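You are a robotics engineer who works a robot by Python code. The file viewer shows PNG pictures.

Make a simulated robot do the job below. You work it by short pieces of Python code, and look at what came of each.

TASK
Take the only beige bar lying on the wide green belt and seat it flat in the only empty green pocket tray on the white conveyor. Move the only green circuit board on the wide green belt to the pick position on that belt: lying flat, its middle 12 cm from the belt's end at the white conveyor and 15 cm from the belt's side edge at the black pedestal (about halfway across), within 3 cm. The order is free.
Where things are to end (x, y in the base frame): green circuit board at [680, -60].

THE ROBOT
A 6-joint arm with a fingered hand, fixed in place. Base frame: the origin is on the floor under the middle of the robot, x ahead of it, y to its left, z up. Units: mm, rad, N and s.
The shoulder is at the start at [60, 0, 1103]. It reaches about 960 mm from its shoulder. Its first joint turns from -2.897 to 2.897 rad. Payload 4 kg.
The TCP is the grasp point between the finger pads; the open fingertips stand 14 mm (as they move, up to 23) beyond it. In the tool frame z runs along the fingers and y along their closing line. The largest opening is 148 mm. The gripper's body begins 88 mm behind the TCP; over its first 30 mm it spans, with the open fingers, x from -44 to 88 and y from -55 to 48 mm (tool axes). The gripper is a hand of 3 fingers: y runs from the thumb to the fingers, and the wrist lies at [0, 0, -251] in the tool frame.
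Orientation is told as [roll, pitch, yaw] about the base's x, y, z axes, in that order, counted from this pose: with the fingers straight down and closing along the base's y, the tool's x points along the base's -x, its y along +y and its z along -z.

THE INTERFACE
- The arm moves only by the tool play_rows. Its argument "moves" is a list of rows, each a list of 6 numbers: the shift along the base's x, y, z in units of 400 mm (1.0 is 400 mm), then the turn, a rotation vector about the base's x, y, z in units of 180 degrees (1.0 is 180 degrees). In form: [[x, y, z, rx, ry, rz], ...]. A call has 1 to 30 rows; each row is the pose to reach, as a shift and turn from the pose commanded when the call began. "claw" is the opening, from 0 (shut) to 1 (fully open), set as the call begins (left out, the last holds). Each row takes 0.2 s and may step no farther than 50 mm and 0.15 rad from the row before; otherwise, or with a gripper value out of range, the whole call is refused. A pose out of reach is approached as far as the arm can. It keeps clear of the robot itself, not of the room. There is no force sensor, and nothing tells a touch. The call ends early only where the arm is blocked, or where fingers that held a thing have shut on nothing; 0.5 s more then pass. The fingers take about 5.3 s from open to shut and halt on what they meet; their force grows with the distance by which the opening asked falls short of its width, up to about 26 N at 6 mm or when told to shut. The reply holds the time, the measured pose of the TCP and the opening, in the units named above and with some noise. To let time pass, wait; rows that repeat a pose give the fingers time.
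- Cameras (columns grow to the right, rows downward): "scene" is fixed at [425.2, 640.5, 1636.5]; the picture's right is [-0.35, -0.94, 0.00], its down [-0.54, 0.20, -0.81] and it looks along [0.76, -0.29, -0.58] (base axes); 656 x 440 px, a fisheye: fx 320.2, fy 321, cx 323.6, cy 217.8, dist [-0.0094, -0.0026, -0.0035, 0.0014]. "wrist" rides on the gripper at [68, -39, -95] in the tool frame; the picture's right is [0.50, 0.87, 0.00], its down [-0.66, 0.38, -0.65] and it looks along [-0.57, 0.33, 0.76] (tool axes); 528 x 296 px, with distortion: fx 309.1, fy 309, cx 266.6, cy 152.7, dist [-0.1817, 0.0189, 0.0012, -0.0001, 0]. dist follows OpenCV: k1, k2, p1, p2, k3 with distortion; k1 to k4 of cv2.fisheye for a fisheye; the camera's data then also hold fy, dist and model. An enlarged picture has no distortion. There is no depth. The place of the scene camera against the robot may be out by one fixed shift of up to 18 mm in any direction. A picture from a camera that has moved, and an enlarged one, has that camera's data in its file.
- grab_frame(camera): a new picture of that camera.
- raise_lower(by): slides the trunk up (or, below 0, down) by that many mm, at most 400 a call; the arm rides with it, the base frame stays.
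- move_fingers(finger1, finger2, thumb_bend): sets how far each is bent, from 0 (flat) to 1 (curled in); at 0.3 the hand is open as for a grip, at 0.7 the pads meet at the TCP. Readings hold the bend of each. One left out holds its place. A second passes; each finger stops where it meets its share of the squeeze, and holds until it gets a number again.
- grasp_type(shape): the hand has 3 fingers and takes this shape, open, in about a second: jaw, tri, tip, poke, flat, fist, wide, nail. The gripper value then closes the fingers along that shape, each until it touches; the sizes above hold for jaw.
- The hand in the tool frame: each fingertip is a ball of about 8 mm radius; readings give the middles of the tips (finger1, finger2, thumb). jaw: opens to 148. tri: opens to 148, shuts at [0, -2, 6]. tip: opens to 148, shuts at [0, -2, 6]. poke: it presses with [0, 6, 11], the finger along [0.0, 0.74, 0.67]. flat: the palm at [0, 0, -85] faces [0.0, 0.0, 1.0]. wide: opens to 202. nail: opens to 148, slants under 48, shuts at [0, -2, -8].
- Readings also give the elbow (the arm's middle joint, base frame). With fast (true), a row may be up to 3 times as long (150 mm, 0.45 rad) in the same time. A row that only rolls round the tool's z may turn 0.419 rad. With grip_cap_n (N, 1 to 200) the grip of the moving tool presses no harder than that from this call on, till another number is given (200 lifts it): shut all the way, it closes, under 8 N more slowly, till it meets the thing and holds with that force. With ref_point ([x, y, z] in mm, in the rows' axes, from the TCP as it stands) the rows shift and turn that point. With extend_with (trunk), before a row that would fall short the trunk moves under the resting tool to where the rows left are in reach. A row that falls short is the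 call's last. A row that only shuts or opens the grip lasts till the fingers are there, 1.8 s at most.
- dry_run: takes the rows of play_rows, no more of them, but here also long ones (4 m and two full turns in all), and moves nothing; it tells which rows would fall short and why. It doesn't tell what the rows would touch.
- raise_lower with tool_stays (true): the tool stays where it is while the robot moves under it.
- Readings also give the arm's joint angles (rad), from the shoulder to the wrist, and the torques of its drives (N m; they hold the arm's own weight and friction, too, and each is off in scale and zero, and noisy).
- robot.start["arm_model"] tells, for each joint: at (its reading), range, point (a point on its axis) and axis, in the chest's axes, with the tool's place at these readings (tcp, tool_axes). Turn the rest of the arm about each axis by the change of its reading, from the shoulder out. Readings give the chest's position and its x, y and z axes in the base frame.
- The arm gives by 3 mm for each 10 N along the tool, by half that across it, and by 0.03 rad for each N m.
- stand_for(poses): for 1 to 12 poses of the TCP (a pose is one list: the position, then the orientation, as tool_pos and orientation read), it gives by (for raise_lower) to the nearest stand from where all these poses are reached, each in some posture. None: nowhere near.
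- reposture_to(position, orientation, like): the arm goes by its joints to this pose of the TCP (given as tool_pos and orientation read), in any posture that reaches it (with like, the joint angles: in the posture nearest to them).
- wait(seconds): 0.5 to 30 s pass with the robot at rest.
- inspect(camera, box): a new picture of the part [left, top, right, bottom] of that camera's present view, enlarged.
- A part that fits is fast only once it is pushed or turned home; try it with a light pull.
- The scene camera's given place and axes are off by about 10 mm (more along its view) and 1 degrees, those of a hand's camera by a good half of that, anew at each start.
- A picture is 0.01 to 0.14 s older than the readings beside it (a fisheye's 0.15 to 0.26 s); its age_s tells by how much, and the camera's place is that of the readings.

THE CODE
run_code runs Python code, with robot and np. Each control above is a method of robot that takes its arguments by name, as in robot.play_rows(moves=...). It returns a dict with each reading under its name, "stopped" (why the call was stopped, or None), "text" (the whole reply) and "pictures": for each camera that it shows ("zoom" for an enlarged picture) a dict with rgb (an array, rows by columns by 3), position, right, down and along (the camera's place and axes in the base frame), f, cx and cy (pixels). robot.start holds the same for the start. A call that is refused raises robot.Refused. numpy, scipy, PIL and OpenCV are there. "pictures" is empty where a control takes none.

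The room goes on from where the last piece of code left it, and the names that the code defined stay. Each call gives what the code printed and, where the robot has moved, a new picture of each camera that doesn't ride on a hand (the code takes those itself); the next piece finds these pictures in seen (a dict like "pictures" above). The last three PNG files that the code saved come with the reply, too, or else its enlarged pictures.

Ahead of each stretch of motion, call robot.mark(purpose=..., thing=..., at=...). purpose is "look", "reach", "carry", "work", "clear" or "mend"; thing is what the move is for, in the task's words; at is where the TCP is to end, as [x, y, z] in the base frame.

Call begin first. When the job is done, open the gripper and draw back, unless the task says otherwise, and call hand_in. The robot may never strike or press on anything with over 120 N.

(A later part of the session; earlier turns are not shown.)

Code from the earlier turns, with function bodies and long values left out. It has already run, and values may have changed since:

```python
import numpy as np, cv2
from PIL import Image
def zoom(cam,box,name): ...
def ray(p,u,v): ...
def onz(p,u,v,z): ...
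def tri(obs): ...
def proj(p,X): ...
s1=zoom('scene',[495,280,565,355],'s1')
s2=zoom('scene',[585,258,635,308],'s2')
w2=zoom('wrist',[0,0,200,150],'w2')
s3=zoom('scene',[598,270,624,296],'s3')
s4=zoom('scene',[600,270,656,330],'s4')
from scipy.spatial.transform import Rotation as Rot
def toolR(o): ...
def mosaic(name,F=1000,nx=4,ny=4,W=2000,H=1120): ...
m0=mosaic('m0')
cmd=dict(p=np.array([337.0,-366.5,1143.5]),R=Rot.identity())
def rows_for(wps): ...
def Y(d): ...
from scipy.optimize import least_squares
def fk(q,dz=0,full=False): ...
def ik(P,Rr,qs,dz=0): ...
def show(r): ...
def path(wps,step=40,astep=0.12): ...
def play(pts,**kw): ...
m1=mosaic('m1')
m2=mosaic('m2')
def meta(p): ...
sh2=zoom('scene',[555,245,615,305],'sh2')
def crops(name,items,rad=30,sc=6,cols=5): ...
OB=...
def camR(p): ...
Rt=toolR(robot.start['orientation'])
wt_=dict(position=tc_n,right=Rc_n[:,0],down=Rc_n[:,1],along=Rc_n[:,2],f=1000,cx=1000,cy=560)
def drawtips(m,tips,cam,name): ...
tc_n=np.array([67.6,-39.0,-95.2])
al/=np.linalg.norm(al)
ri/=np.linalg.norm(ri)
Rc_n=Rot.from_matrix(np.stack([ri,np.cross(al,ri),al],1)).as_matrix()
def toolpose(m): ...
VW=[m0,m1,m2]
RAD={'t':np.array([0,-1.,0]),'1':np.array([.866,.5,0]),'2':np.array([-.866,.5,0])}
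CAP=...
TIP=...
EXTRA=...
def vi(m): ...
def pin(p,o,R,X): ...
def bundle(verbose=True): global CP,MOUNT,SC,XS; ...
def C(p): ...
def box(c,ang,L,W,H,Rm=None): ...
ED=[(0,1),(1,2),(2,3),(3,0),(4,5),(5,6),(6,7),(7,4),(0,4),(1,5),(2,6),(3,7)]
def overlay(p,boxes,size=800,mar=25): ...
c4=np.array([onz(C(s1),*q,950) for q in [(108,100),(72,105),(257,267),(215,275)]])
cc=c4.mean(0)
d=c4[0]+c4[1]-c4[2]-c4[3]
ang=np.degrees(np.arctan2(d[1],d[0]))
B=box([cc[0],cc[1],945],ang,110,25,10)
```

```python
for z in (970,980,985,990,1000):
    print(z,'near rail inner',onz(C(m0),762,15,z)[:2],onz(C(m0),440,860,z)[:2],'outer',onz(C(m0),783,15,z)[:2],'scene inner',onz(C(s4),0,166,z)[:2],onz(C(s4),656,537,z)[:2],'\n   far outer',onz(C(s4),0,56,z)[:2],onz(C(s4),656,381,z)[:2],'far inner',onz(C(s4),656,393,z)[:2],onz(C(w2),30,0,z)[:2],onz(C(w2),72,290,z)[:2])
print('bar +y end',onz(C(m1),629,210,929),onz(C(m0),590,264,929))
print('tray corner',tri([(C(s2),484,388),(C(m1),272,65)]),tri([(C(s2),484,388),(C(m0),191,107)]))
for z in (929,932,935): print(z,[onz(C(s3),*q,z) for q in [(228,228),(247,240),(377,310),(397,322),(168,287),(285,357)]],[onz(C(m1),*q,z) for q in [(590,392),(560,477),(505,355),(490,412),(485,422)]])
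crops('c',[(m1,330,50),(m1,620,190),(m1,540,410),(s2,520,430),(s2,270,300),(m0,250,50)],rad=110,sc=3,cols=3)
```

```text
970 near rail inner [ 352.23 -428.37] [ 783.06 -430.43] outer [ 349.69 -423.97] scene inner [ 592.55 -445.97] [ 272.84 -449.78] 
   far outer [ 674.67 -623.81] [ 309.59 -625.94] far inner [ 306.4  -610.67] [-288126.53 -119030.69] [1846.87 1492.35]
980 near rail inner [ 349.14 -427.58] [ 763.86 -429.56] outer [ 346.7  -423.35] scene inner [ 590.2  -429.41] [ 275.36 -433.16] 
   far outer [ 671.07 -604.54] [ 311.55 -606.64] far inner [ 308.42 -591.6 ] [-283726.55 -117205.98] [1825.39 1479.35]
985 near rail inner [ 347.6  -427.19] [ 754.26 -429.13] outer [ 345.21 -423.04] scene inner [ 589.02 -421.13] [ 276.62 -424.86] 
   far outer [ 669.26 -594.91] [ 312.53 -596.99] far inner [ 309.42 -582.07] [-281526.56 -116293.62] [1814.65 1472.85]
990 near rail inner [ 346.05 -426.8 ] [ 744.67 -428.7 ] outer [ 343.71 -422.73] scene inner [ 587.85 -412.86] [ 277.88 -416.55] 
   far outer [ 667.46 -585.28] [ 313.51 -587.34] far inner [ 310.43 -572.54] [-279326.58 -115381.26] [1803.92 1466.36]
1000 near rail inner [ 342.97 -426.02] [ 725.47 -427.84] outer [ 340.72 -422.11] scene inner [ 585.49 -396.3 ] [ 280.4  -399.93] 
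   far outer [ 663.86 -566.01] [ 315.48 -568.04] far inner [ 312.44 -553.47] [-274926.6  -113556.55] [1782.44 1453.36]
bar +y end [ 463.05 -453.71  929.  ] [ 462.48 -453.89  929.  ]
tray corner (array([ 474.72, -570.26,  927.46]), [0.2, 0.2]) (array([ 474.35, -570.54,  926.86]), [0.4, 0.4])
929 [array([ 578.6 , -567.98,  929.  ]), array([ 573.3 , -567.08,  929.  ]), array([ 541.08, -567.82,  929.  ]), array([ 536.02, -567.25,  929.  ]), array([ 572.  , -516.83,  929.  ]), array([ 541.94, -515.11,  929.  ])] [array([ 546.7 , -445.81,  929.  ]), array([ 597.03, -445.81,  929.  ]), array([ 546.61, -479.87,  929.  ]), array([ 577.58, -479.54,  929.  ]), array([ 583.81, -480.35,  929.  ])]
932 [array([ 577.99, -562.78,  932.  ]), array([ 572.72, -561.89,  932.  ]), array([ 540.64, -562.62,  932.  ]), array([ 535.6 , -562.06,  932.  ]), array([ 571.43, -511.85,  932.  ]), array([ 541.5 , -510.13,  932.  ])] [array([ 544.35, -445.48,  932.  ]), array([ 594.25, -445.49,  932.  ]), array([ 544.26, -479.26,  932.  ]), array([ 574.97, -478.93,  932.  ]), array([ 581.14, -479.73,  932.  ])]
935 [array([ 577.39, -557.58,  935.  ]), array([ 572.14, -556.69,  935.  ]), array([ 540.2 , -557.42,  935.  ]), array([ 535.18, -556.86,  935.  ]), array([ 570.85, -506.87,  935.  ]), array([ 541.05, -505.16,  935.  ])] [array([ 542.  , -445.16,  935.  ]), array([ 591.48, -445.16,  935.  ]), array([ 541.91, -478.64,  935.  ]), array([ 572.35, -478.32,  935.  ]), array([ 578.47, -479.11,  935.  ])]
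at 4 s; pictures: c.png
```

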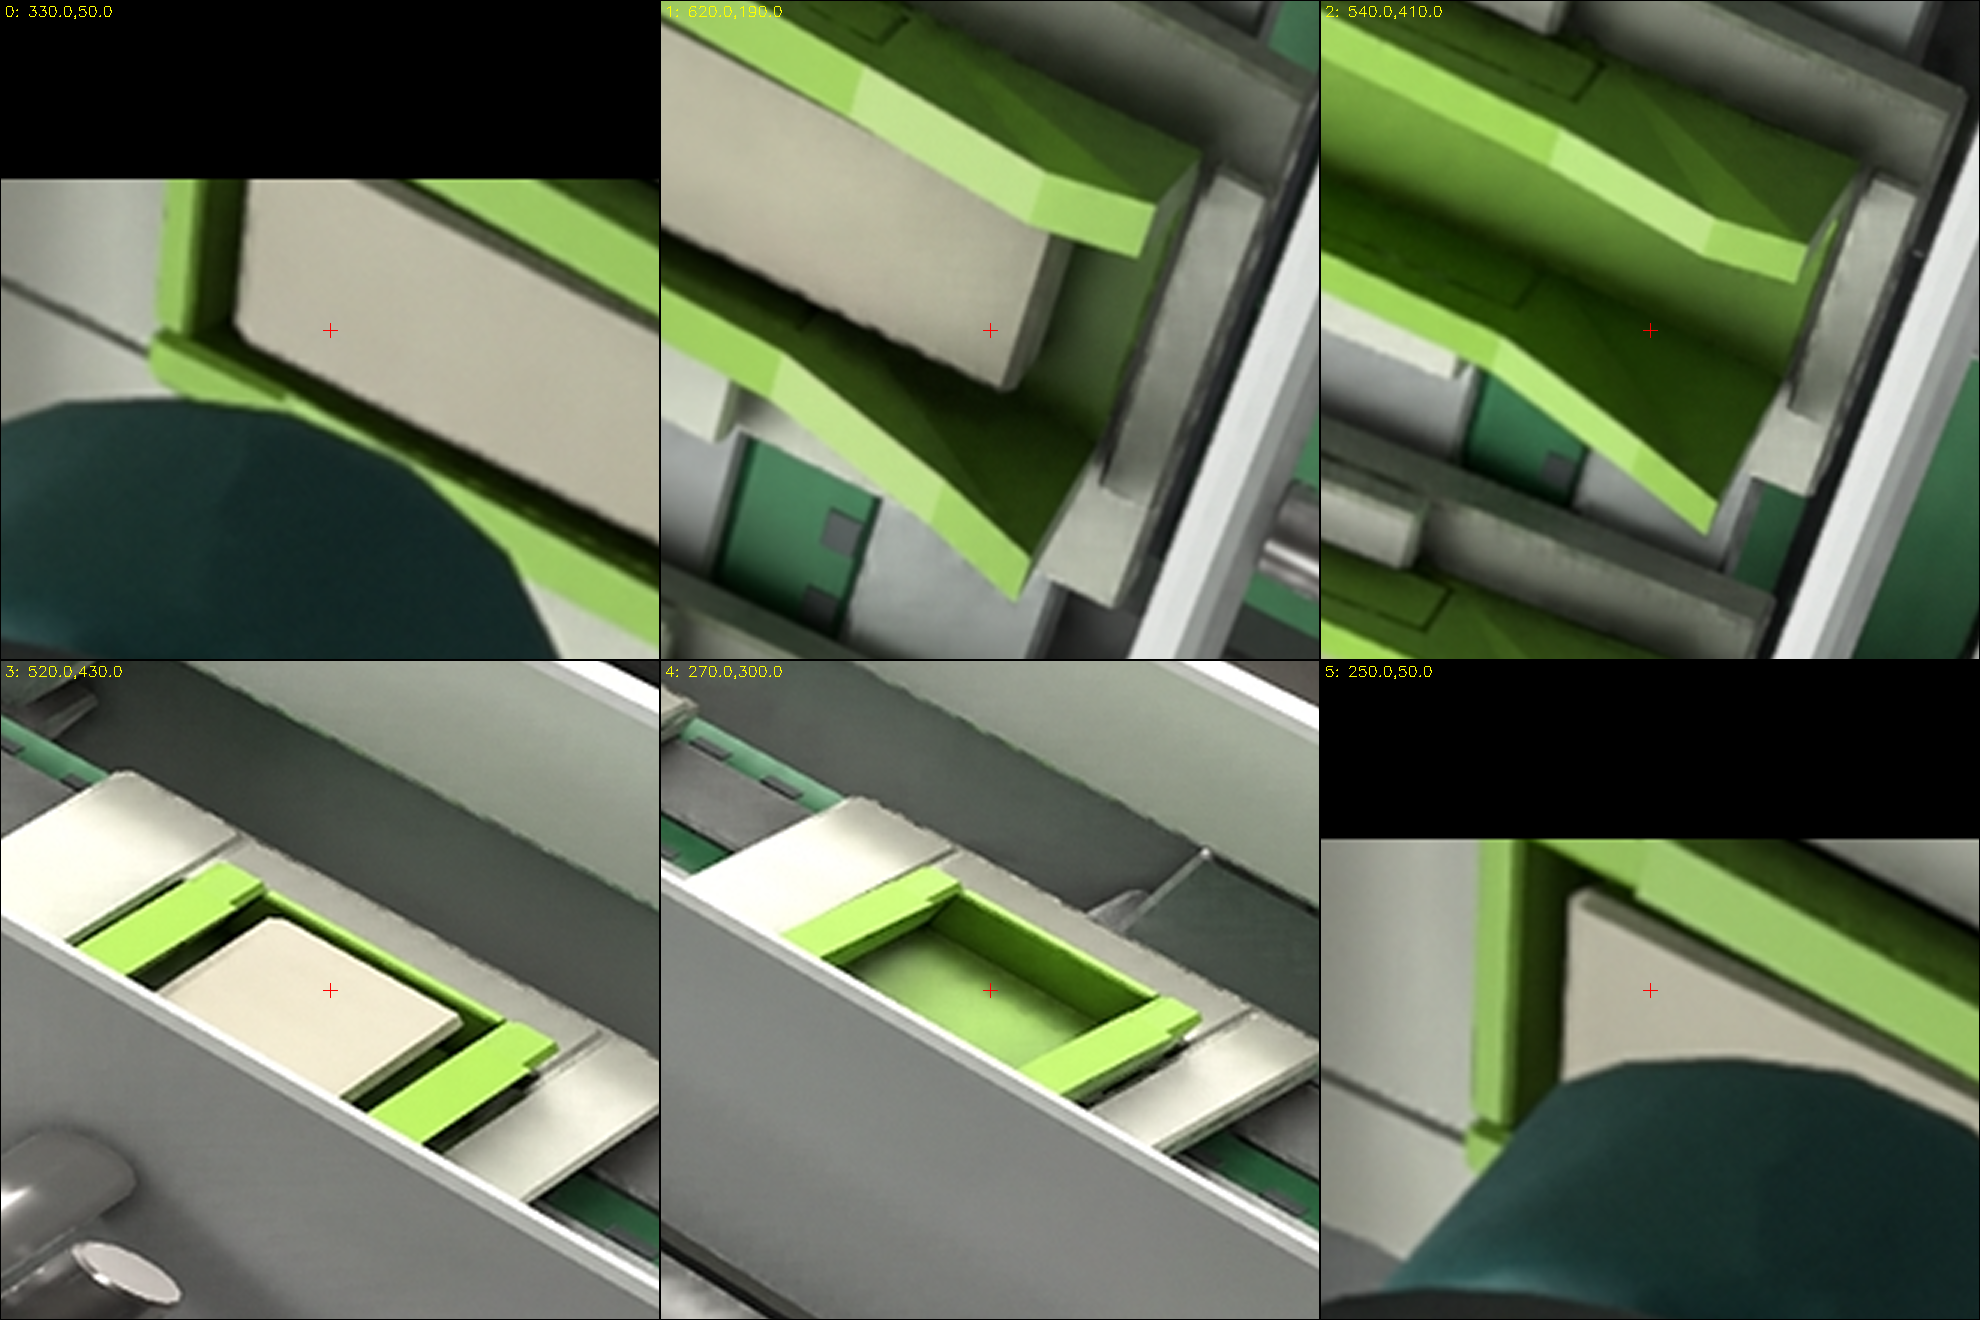

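```python
bar_c=np.array([713.9,-61.1,945]);bar_a=-13.2
G=bar_c+Y(bar_a).apply([4,6.8,0]);print(G)
robot.mark(purpose='reach',thing='beige bar',at=[float(G[0]),float(G[1]),955.5])
r=play(path([([G[0]-14,G[1]-11,1010],Y(bar_a)),([G[0],G[1],988],Y(bar_a))],step=35))
m3=mosaic('m3');m3['r']=r
sh3=zoom('scene',[490,250,560,320],'sh3')
```

```text
[719.35 -55.39 945.  ]
{'stopped': None, 'time_s': 5.9, 'tool_pos': [718.1, -55.0, 989.2], 'orientation': [0.0, 0.004, -0.231], 'gripper_width': 68.1, 'fingertips': [[35.9, 20.3, 5.7], [-36.2, 20.8, 6.3], [0.3, -40.2, 6.3]], 'bend': [0.52, 0.52, 0.52], 'joint angles': [0.086, 1.033, 0.0, 0.901, -0.41, 1.433, -1.838], 'chest position': [2.0, 0.2, 1147.2]}
sh3 5.26 times; it has an f, cx and cy of its own (656, 656, 3) 1685.8 -971.7 -116.9
at 6 s; pictures: scene, m3.png, sh3.png
```

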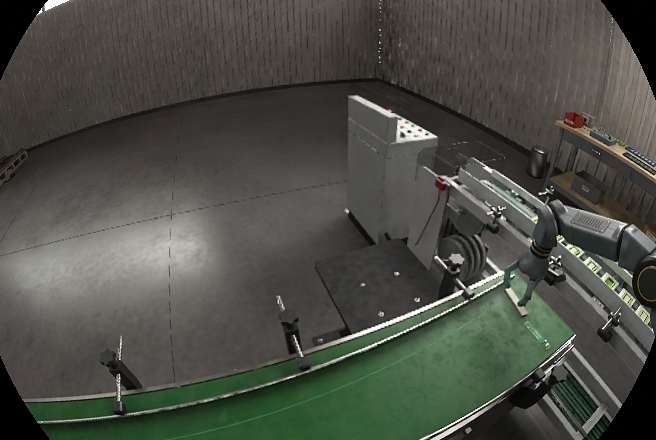

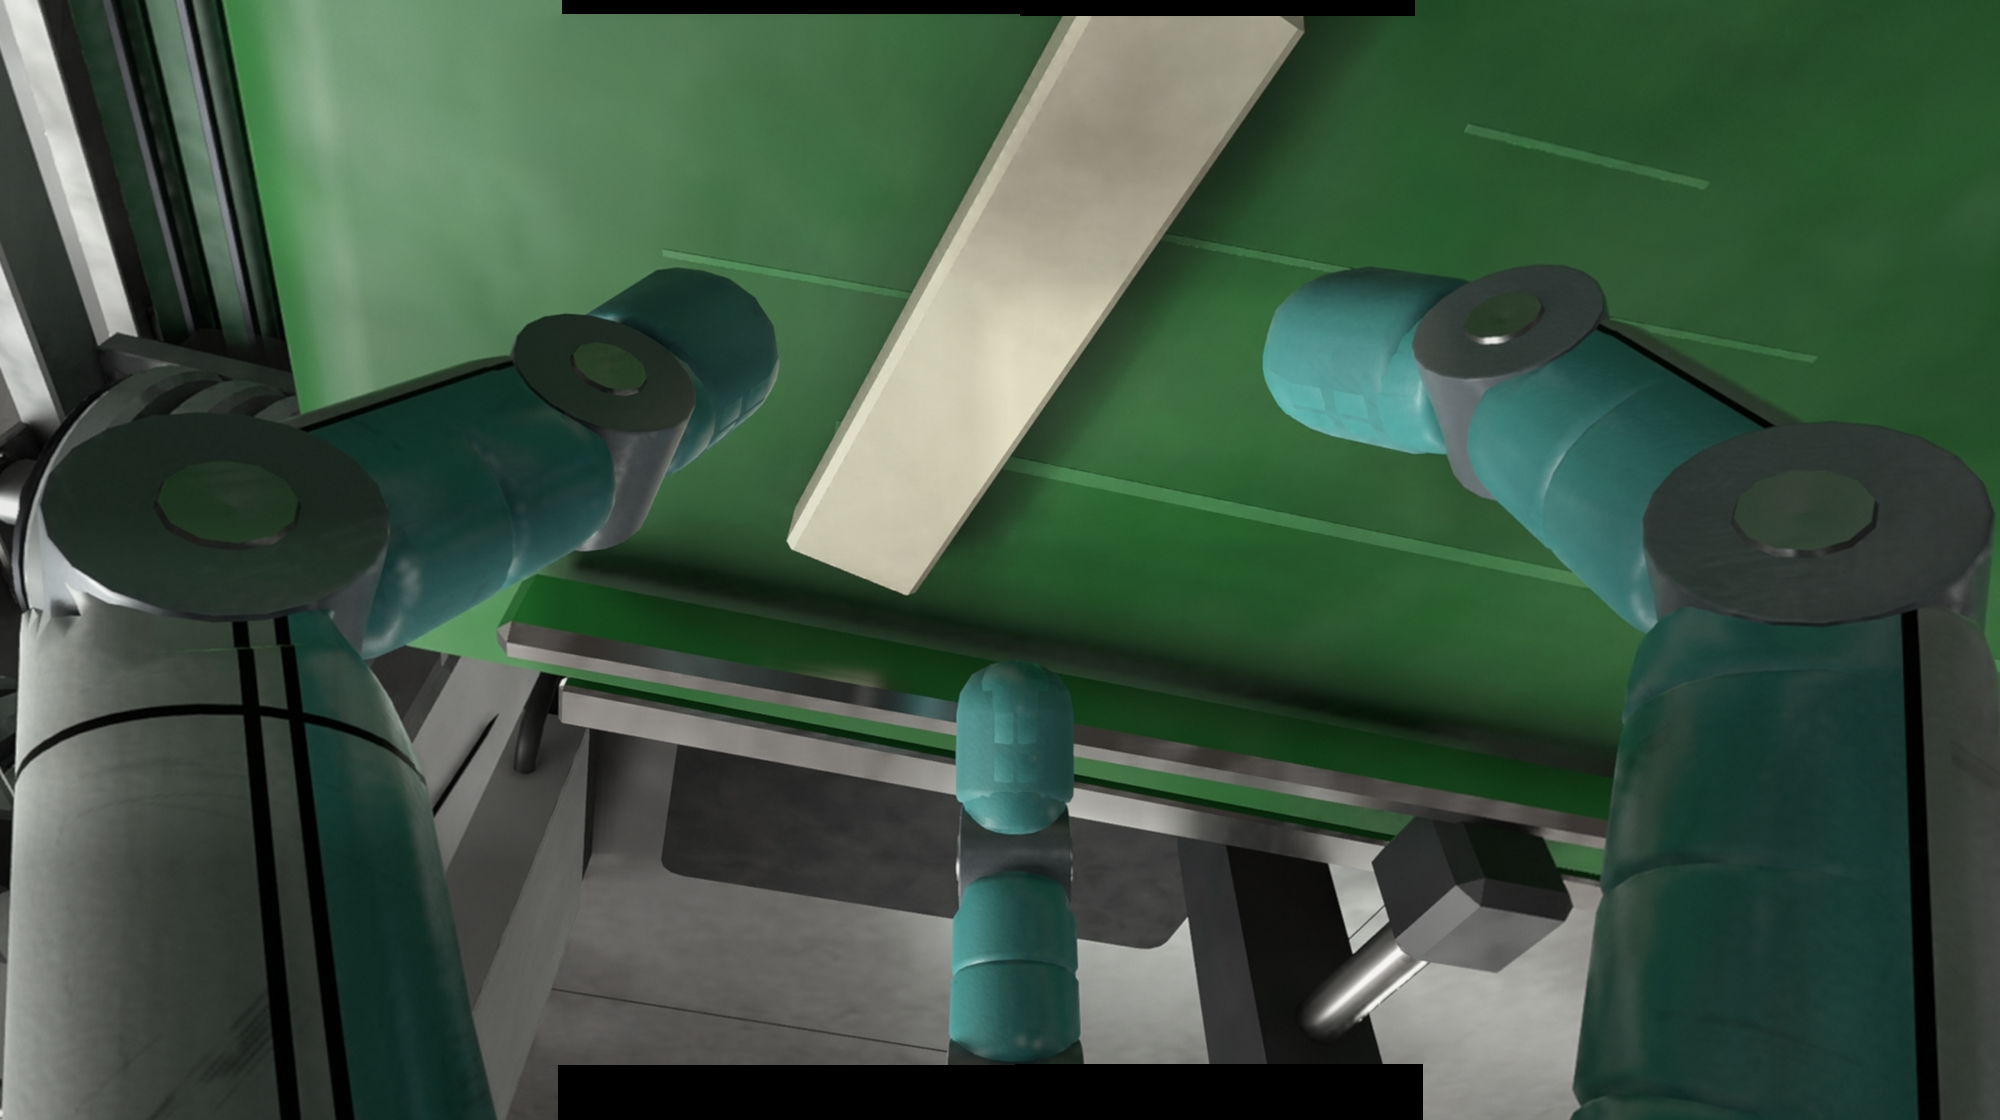

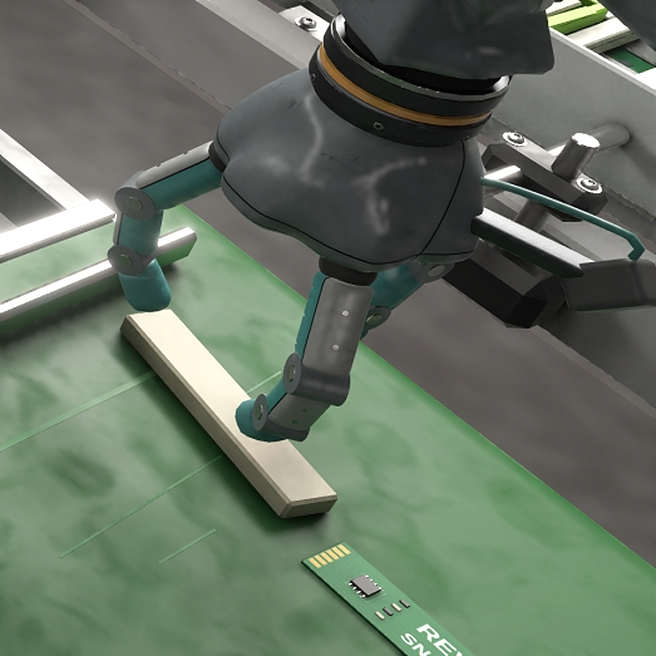

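```python
VW.append(m3)
for k,q in dict(sc1=(1467,127.5),sc2=(1708,186),sc3=(1816,359),sc4=(663,253)).items(): OB[k].append((m3,*q))
CAP=[c for c in CAP if not(c[0] is m2 and c[2]=='t')]
CAP+=[(m3,m3,'1',[.5,-.866,0],0,1805,510),(m3,m3,'1',[.5,-.866,0],1,1504,315),(m3,sh3,'2',[.5,.866,0],0,134,205),(m3,sh3,'2',[.5,.866,0],1,125,263),(m3,sh3,'1',[-.5,.866,0],0,291,373),(m3,sh3,'1',[-.5,.866,0],1,259,412)]
TIP+=[(m3,sh3,1,153,294,3)]
bundle()
B=box([713.9,-61.1,XS['sc1'][2]+5],-13.2,110,25,10)
Image.fromarray(np.hstack([overlay(p,[B],900) for p in (sh3,m3)])).save('o.png')
```

```text
b1 [644.63 -49.68 939.6 ] [0.7 0.9 0.5 0.4]
b2 [644.91 -24.23 939.56] [0.6 0.6 0.5 0.5]
b3 [534.81 -49.91 939.63] [1.2 0.7 0.6 0.8]
b4 [534.93 -24.24 939.58] [1.5 0.3 0.5 0.5]
cap [558.71 -42.41 944.79] [1.2 0.1 0.2 0.6]
sc1 [670.29  -4.42 938.22] [1.2 0.5 1.3 0.5 0.4]
sc2 [667.25  33.69 938.29] [0.1 0.3 0.6 0.4 0.3]
sc3 [685.48  71.34 938.33] [1.6 0.4 0.4 0.9 0.5]
sc4 [ 721.39 -110.69  938.6 ] [0.6 2.1 0.9]
scr1 [ 425.55 -348.39  961.22] [0.7 0.1 0.9]
scr2 [ 463.52 -348.33  960.98] [0.4 0.2 0.5]
post [ 437.69 -348.42  982.85] [0.1 1.2 1.8]
scr3 [ 525.11 -417.78  904.28] [0.3 1.5 3.3]
scr4 [ 551.31 -417.27  904.75] [0.6 0.6 3. ]
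fl1 [934.96 299.68  56.77] [0. 0.]
fl2 [1485.42 -122.91  -58.03] [0.1 0.1]
barc [ 439.86 -560.81  929.89] [0.8 2.1]
barc2 [ 464.48 -561.28  929.99] [0.3 0.5]
[[-2.0, 1.0], [5.0, 2.0], [-2.0, -1.0], [5.0, -2.0], [-0.0, -3.0], [-2.0, -2.0], [2.0, -0.0], [0.0, 0.0], [2.0, -2.0], [1.0, 0.0], [0.0, 3.0], [1.0, 12.0], [-1.0, 2.0], [-0.0, -0.0], [-2.0, 3.0], [-2.0, 0.0], [-2.0, -0.0], [1.0, -1.0], [18.0, 12.0], [-5.0, 9.0], [8.0, 14.0], [-8.0, 4.0], [-2.0, 1.0], [11.0, -0.0], [3.0, 2.0], [-6.0, 2.0]]
mount [-0.8  -2.01  0.86 -0.01 -0.89 -0.1 ] [0.32 0.28 0.53 0.21 0.18 0.14] 
scene [ 13.01   7.17 -11.34   1.43  -0.92  -0.95] 
poses [[ 0.33 -0.36 -0.04 -0.01 -0.05 -0.02]
 [-0.06  0.05  0.19 -0.01 -0.09 -0.04]
 [-0.16  0.7  -0.52 -0.    0.14  0.06]
 [-0.12 -0.31  0.35  0.06 -0.01 -0.05]] 
caps [8.64 7.8 ] {0: array([[ 66.55, -46.51],
       [ 78.84, -14.05]]), 2: array([[ 62.11, -43.53],
       [ 55.36,  -9.46]]), 3: array([[ 61.87, -44.05],
       [ 54.87, -11.6 ]])} sd b1 [0.56 0.59 0.72] cost 54.39265841971691
at 6 s; pictures: o.png
```

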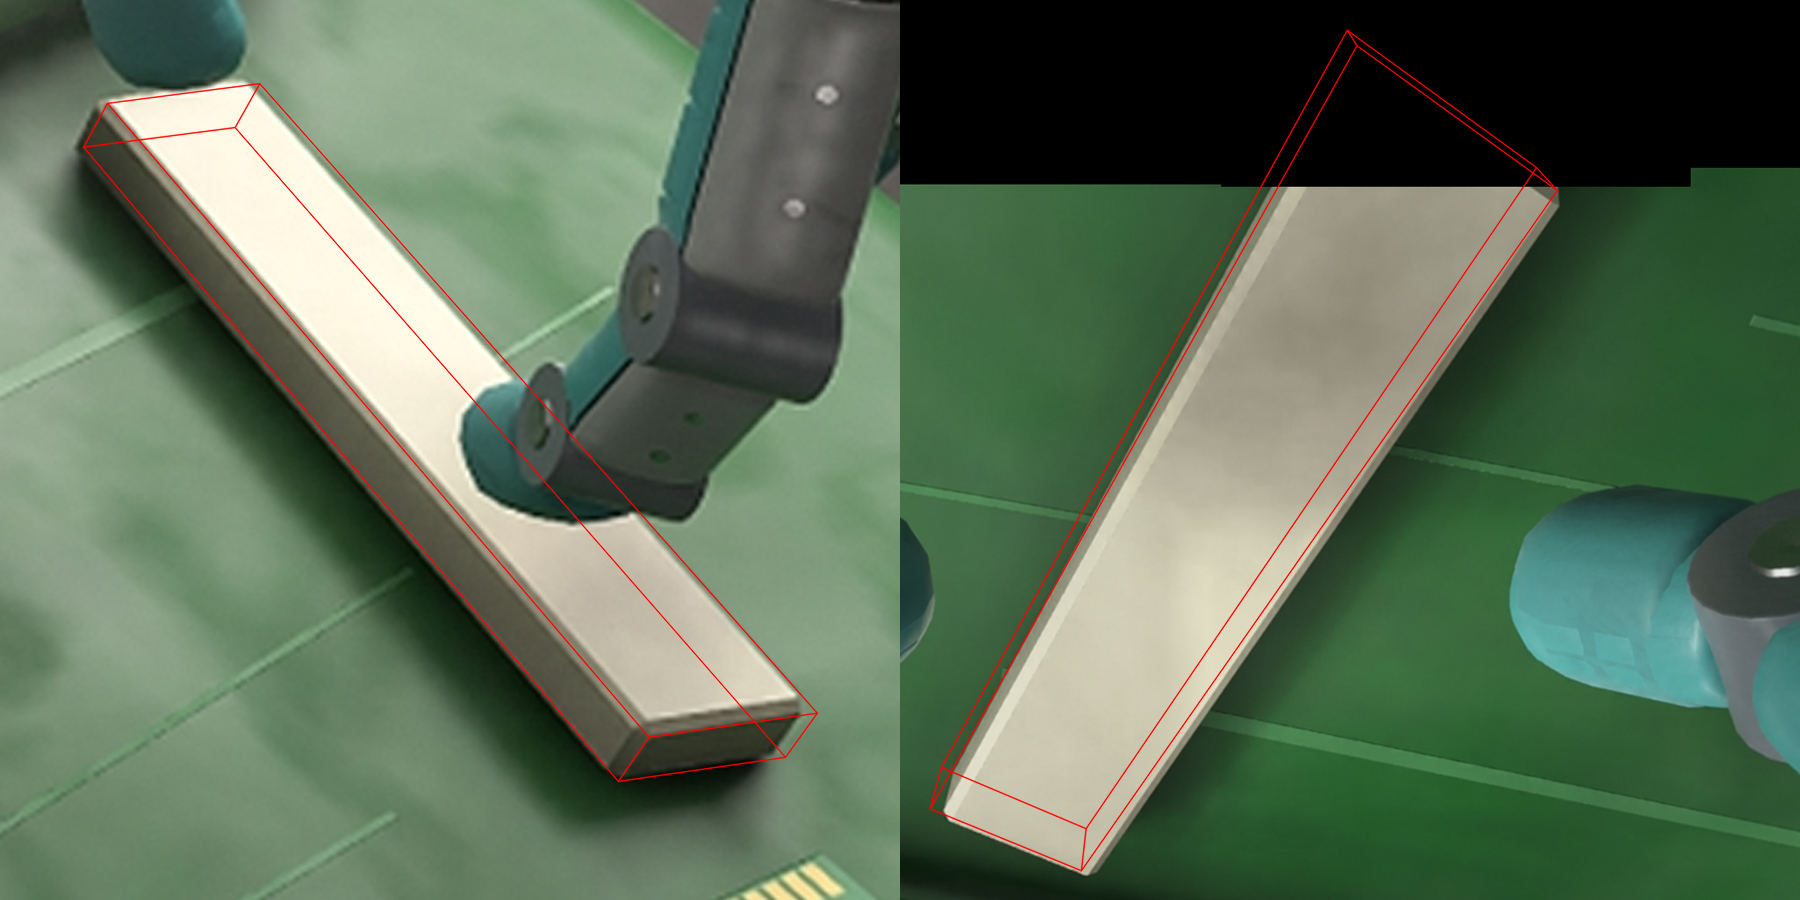

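```python
bar_c=np.array([714.8,-59.8,943.3]);G=bar_c+Y(bar_a).apply([4,6.8,0])
r=play([([G[0],G[1],z],Y(bar_a)) for z in (976,965,958,954.3)],claw=0.38)
r=play([(cmd['p'],cmd['R'])],claw=0.0,grip_cap_n=10)
m4=mosaic('m4');m4['r']=r
sh4=zoom('scene',[495,275,545,325],'sh4')
```

```text
{'stopped': None, 'time_s': 7.3, 'tool_pos': [720.2, -54.6, 954.5], 'orientation': [0.001, 0.002, -0.231], 'gripper_width': 56.7, 'fingertips': [[30.9, 17.7, 6.5], [-31.2, 18.5, 5.5], [-0.3, -35.5, 5.7]], 'bend': [0.55, 0.55, 0.55], 'joint angles': [0.084, 1.073, 0.0, 0.927, -0.377, 1.349, -1.806], 'chest position': [2.1, 0.2, 1147.2]}
{'stopped': None, 'time_s': 9.8, 'tool_pos': [720.2, -54.5, 954.5], 'orientation': [0.001, 0.002, -0.231], 'gripper_width': 30.3, 'fingertips': [[9.9, 9.6, 3.0], [-6.6, 9.2, 1.7], [0.0, -27.2, 5.9]], 'bend': [0.69, 0.7, 0.6], 'joint angles': [0.084, 1.073, 0.0, 0.927, -0.377, 1.349, -1.805], 'chest position': [2.1, 0.2, 1147.2]}
sh4 7.42 times; it has an f, cx and cy of its own (656, 656, 3) 2375.9 -1432.1 -414.7
at 10 s; pictures: scene, m4.png, sh4.png
```

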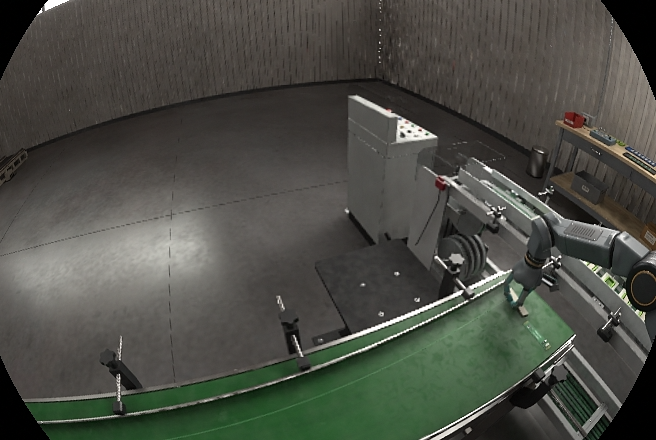

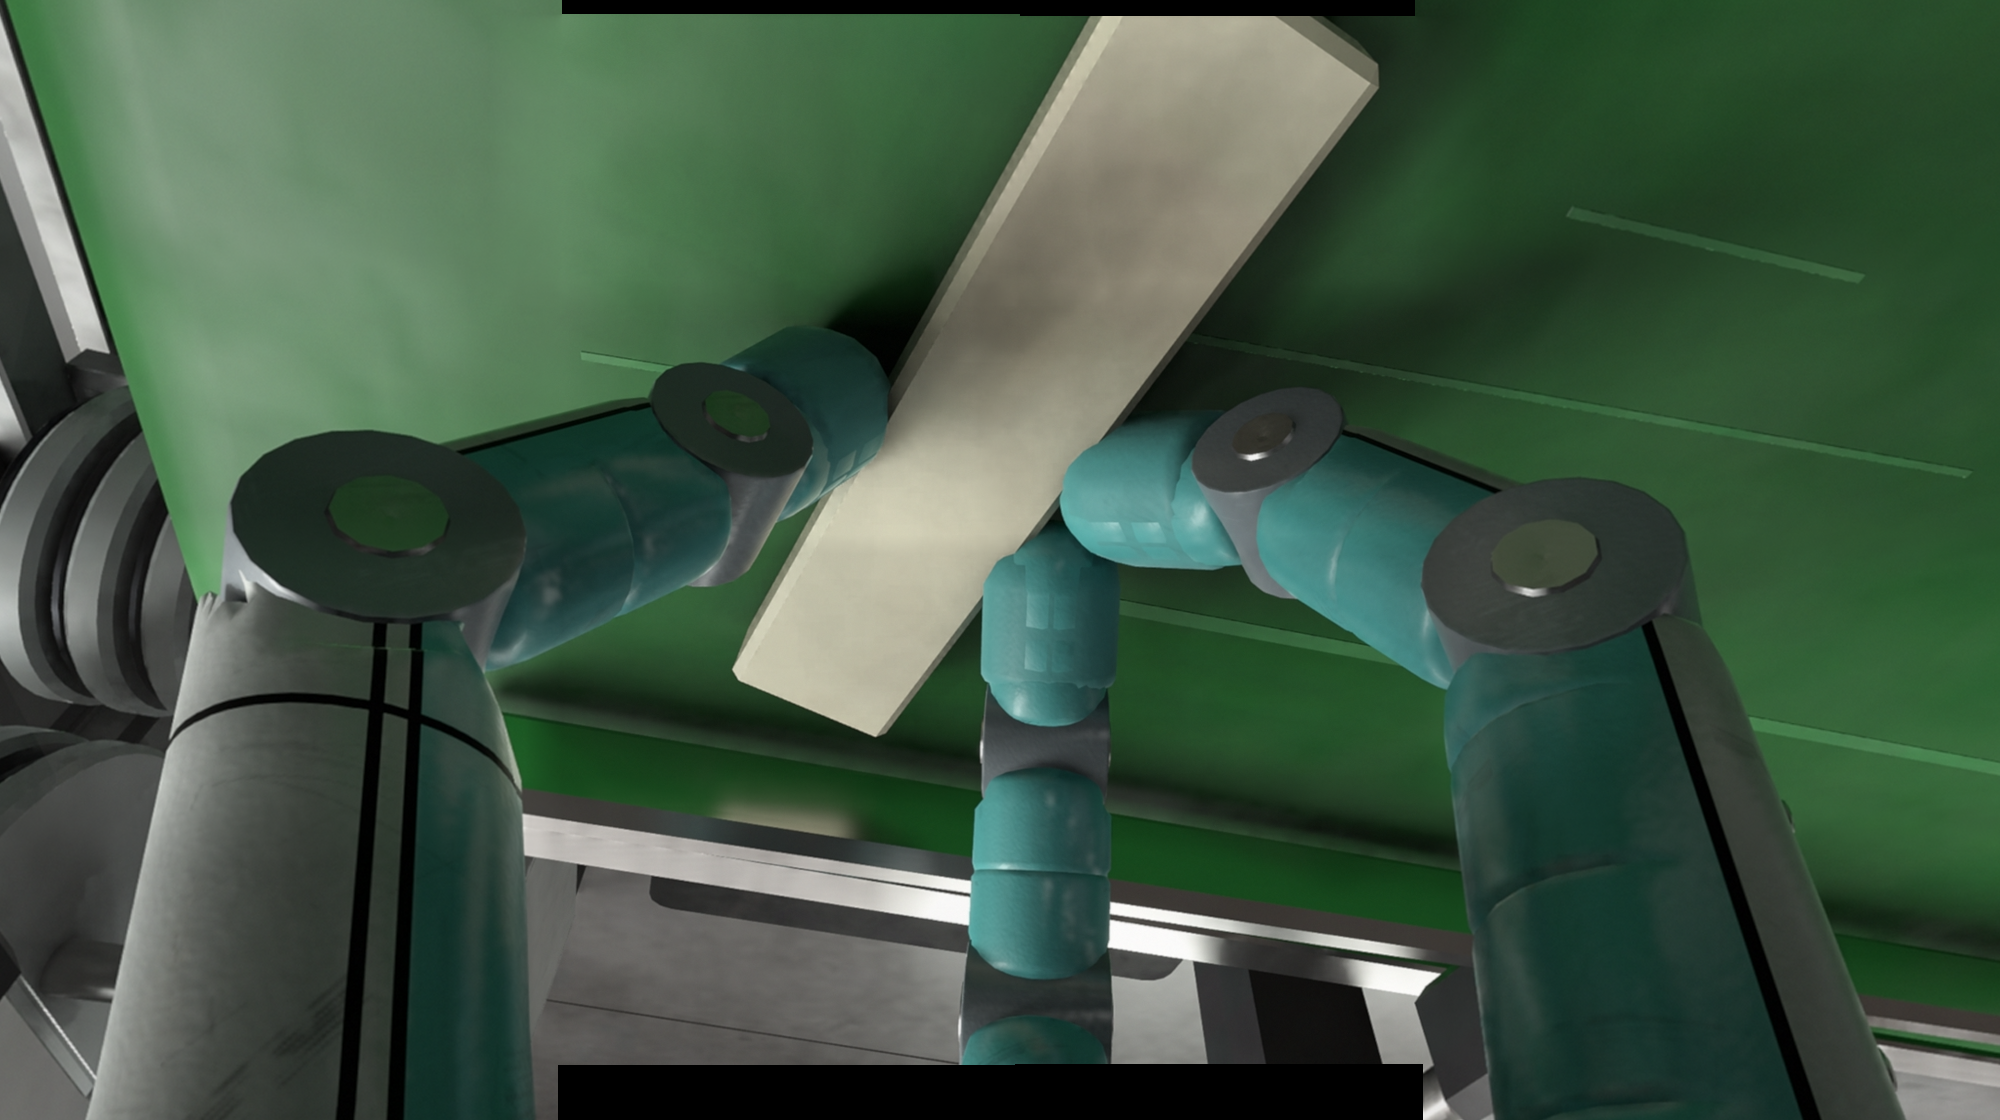

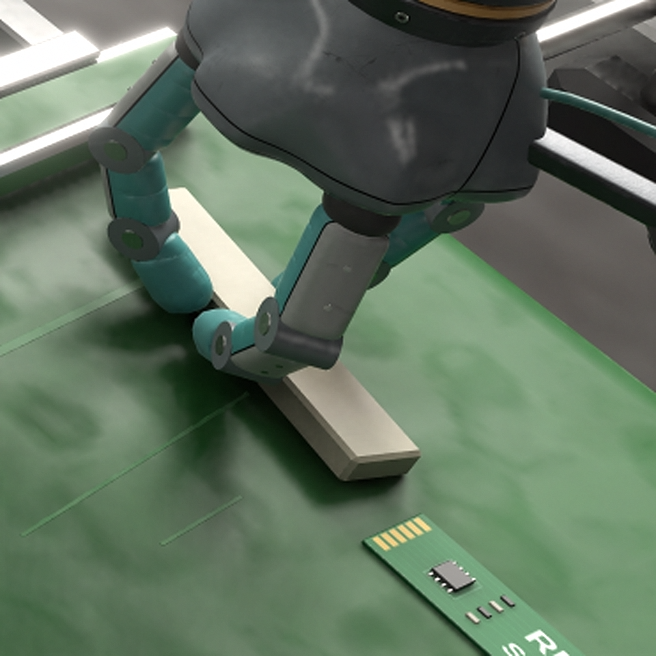

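```python
VW.append(m4)
for k,q in dict(sc1=(1569,211.5),sc2=(1862,279),sc3=(1970,474),sc4=(581,355)).items(): OB[k].append((m4,*q))
bundle(False);print(XS['sc1'],XS['b1'])
print([onz(C(m3),*q,XS['sc1'][2]+10) for q in [(795,549),(907,594),(1297,28),(1091,16)]])
crops('c',[(m4,739,679),(m4,877,736),(m4,1371,84),(m4,1121,20),(sh4,352,457),(sh4,417,449),(sh4,183,187),(m3,795,549),(m3,907,594),(m3,1297,28)],rad=24,sc=7)
```

```text
mount [-0.86 -2.    0.88 -0.01 -0.88 -0.12] [0.31 0.27 0.52 0.19 0.17 0.13] 
scene [ 12.58   6.55 -11.26   1.47  -0.93  -0.9 ] 
poses [[ 0.33 -0.36 -0.03 -0.   -0.05 -0.02]
 [-0.05  0.05  0.2  -0.01 -0.09 -0.03]
 [-0.23  0.73 -0.53  0.    0.14  0.07]
 [-0.25 -0.27  0.34  0.09 -0.01 -0.01]
 [ 0.19 -0.05 -0.01 -0.03 -0.   -0.06]] 
caps [8.61 7.77] {0: array([[ 66.52, -46.5 ],
       [ 78.8 , -14.05]]), 2: array([[ 62.09, -43.51],
       [ 55.33,  -9.43]]), 3: array([[ 61.84, -44.03],
       [ 54.84, -11.6 ]])} sd b1 [0.5  0.49 0.64] cost 55.29928822724085
[670.2   -4.45 938.22] [644.51 -49.66 939.64]
[array([765.82, -81.96, 948.22]), array([770.7 , -60.35, 948.22]), array([664.21, -36.47, 948.22]), array([670.29, -61.12, 948.22])]
at 10 s; pictures: c.png
```

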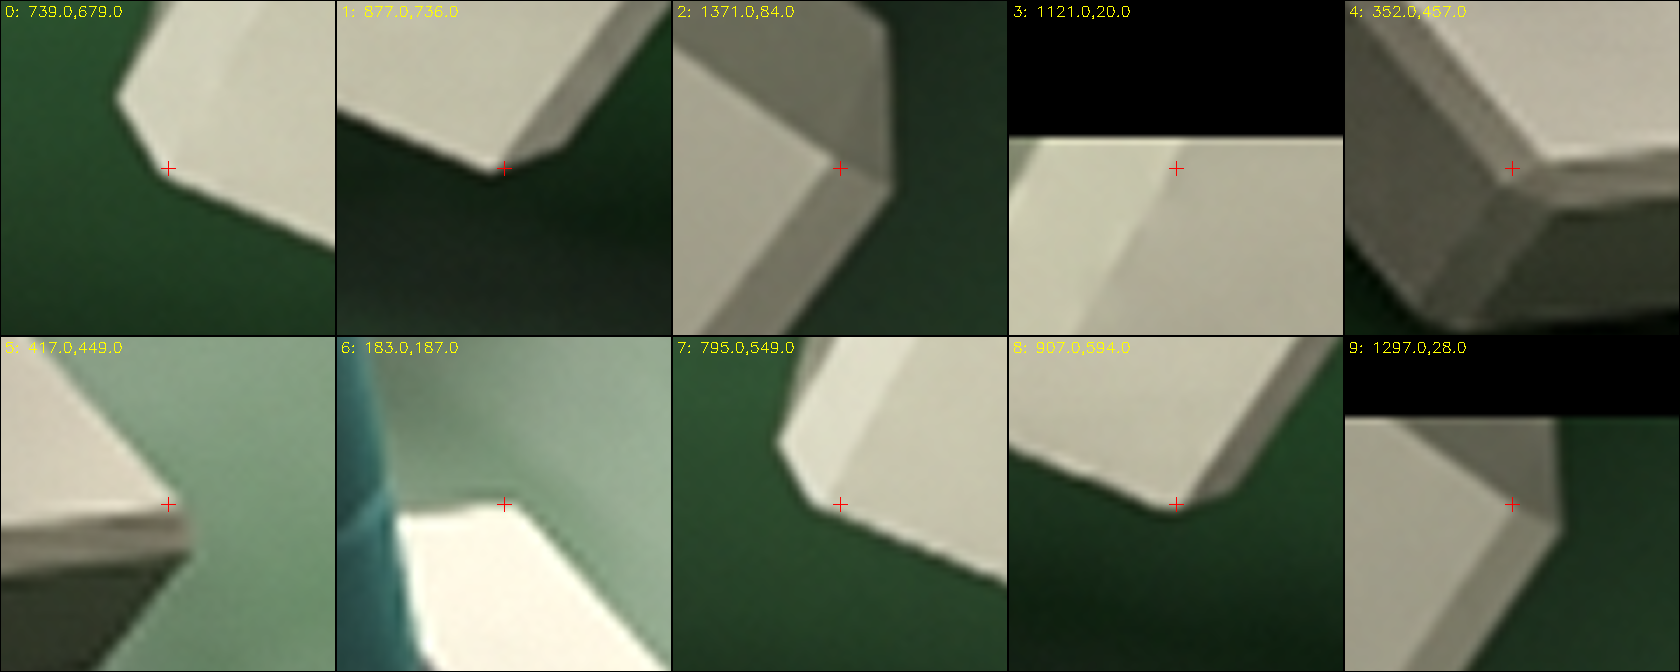

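```python
A=[onz(C(m3),*q,948.2) for q in [(791.5,549.3),(906.3,595.3),(1297.5,28.7),(1091,16)]];print(A,np.linalg.norm(A[0]-A[1]),np.linalg.norm(A[1]-A[2]))
HL,HW=np.linalg.norm(A[1]-A[2])/2,np.linalg.norm(A[0]-A[1])/2
def fitbar(pts,lines,x0):
    def f(x):
        R=Rot.from_euler('xyz',x[3:],degrees=True);r=[]
        for p,sx,sy,u,v in pts: r+=list(proj(C(p),x[:3]+R.apply([sx*HL,sy*HW,5]))[0]-[u,v])
        for p,sy,u,v in lines:
            a,b=proj(C(p),x[:3]+R.apply([[HL,sy*HW,5],[-HL,sy*HW,5]]));d=(b-a)/np.linalg.norm(b-a);r.append(d[0]*(v-a[1])-d[1]*(u-a[0]))
        return r
    s=least_squares(f,x0);print('bar',s.x,'res',np.round(s.fun,1));return s.x
bx=fitbar([(m4,1,-1,738.3,680.3),(m4,1,1,875,737),(m4,-1,1,1370,82.5),(sh4,-1,1,356.7,456),(sh4,-1,-1,418.5,449.3),(sh4,1,-1,184.5,187)],[(m4,-1,1120,20)],[715,-60,943,0,0,-13])
```

```text
[array([766.09, -82.54, 948.2 ]), array([771.08, -60.39, 948.2 ]), array([664.27, -36.37, 948.2 ]), array([670.29, -61.12, 948.2 ])] 22.708647698700947 109.47839378490771
bar [713.56 -60.78 944.82   3.99   0.36 -12.46] res [-1.5  0.6 -0.7 -0.3  0.7  0.2  0.9  1.5  1.1  1.2 -4.5 -0.2  0. ]
at 10 s; pictures: none, as the robot has not moved
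```

```python
robot.mark(purpose='carry',thing='beige bar',at=[564,-512,945])
r=play([([G[0],G[1],z],Y(bar_a)) for z in (959,966,975,985)])
m5=mosaic('m5');m5['r']=r
sh5=zoom('scene',[495,265,550,320],'sh5')
```

```text
{'stopped': None, 'time_s': 11.1, 'tool_pos': [719.5, -55.4, 984.8], 'orientation': [0.001, 0.002, -0.231], 'gripper_width': 29.2, 'fingertips': [[9.9, 9.6, 3.0], [-7.6, 9.8, 2.3], [0.0, -27.2, 5.9]], 'bend': [0.69, 0.7, 0.6], 'joint angles': [0.084, 1.038, 0.0, 0.904, -0.403, 1.421, -1.831], 'chest position': [2.1, 0.2, 1147.2]}
sh5 6.75 times; it has an f, cx and cy of its own (656, 656, 3) 2162.5 -1298.6 -290.5
at 11 s; pictures: scene, m5.png, sh5.png
```

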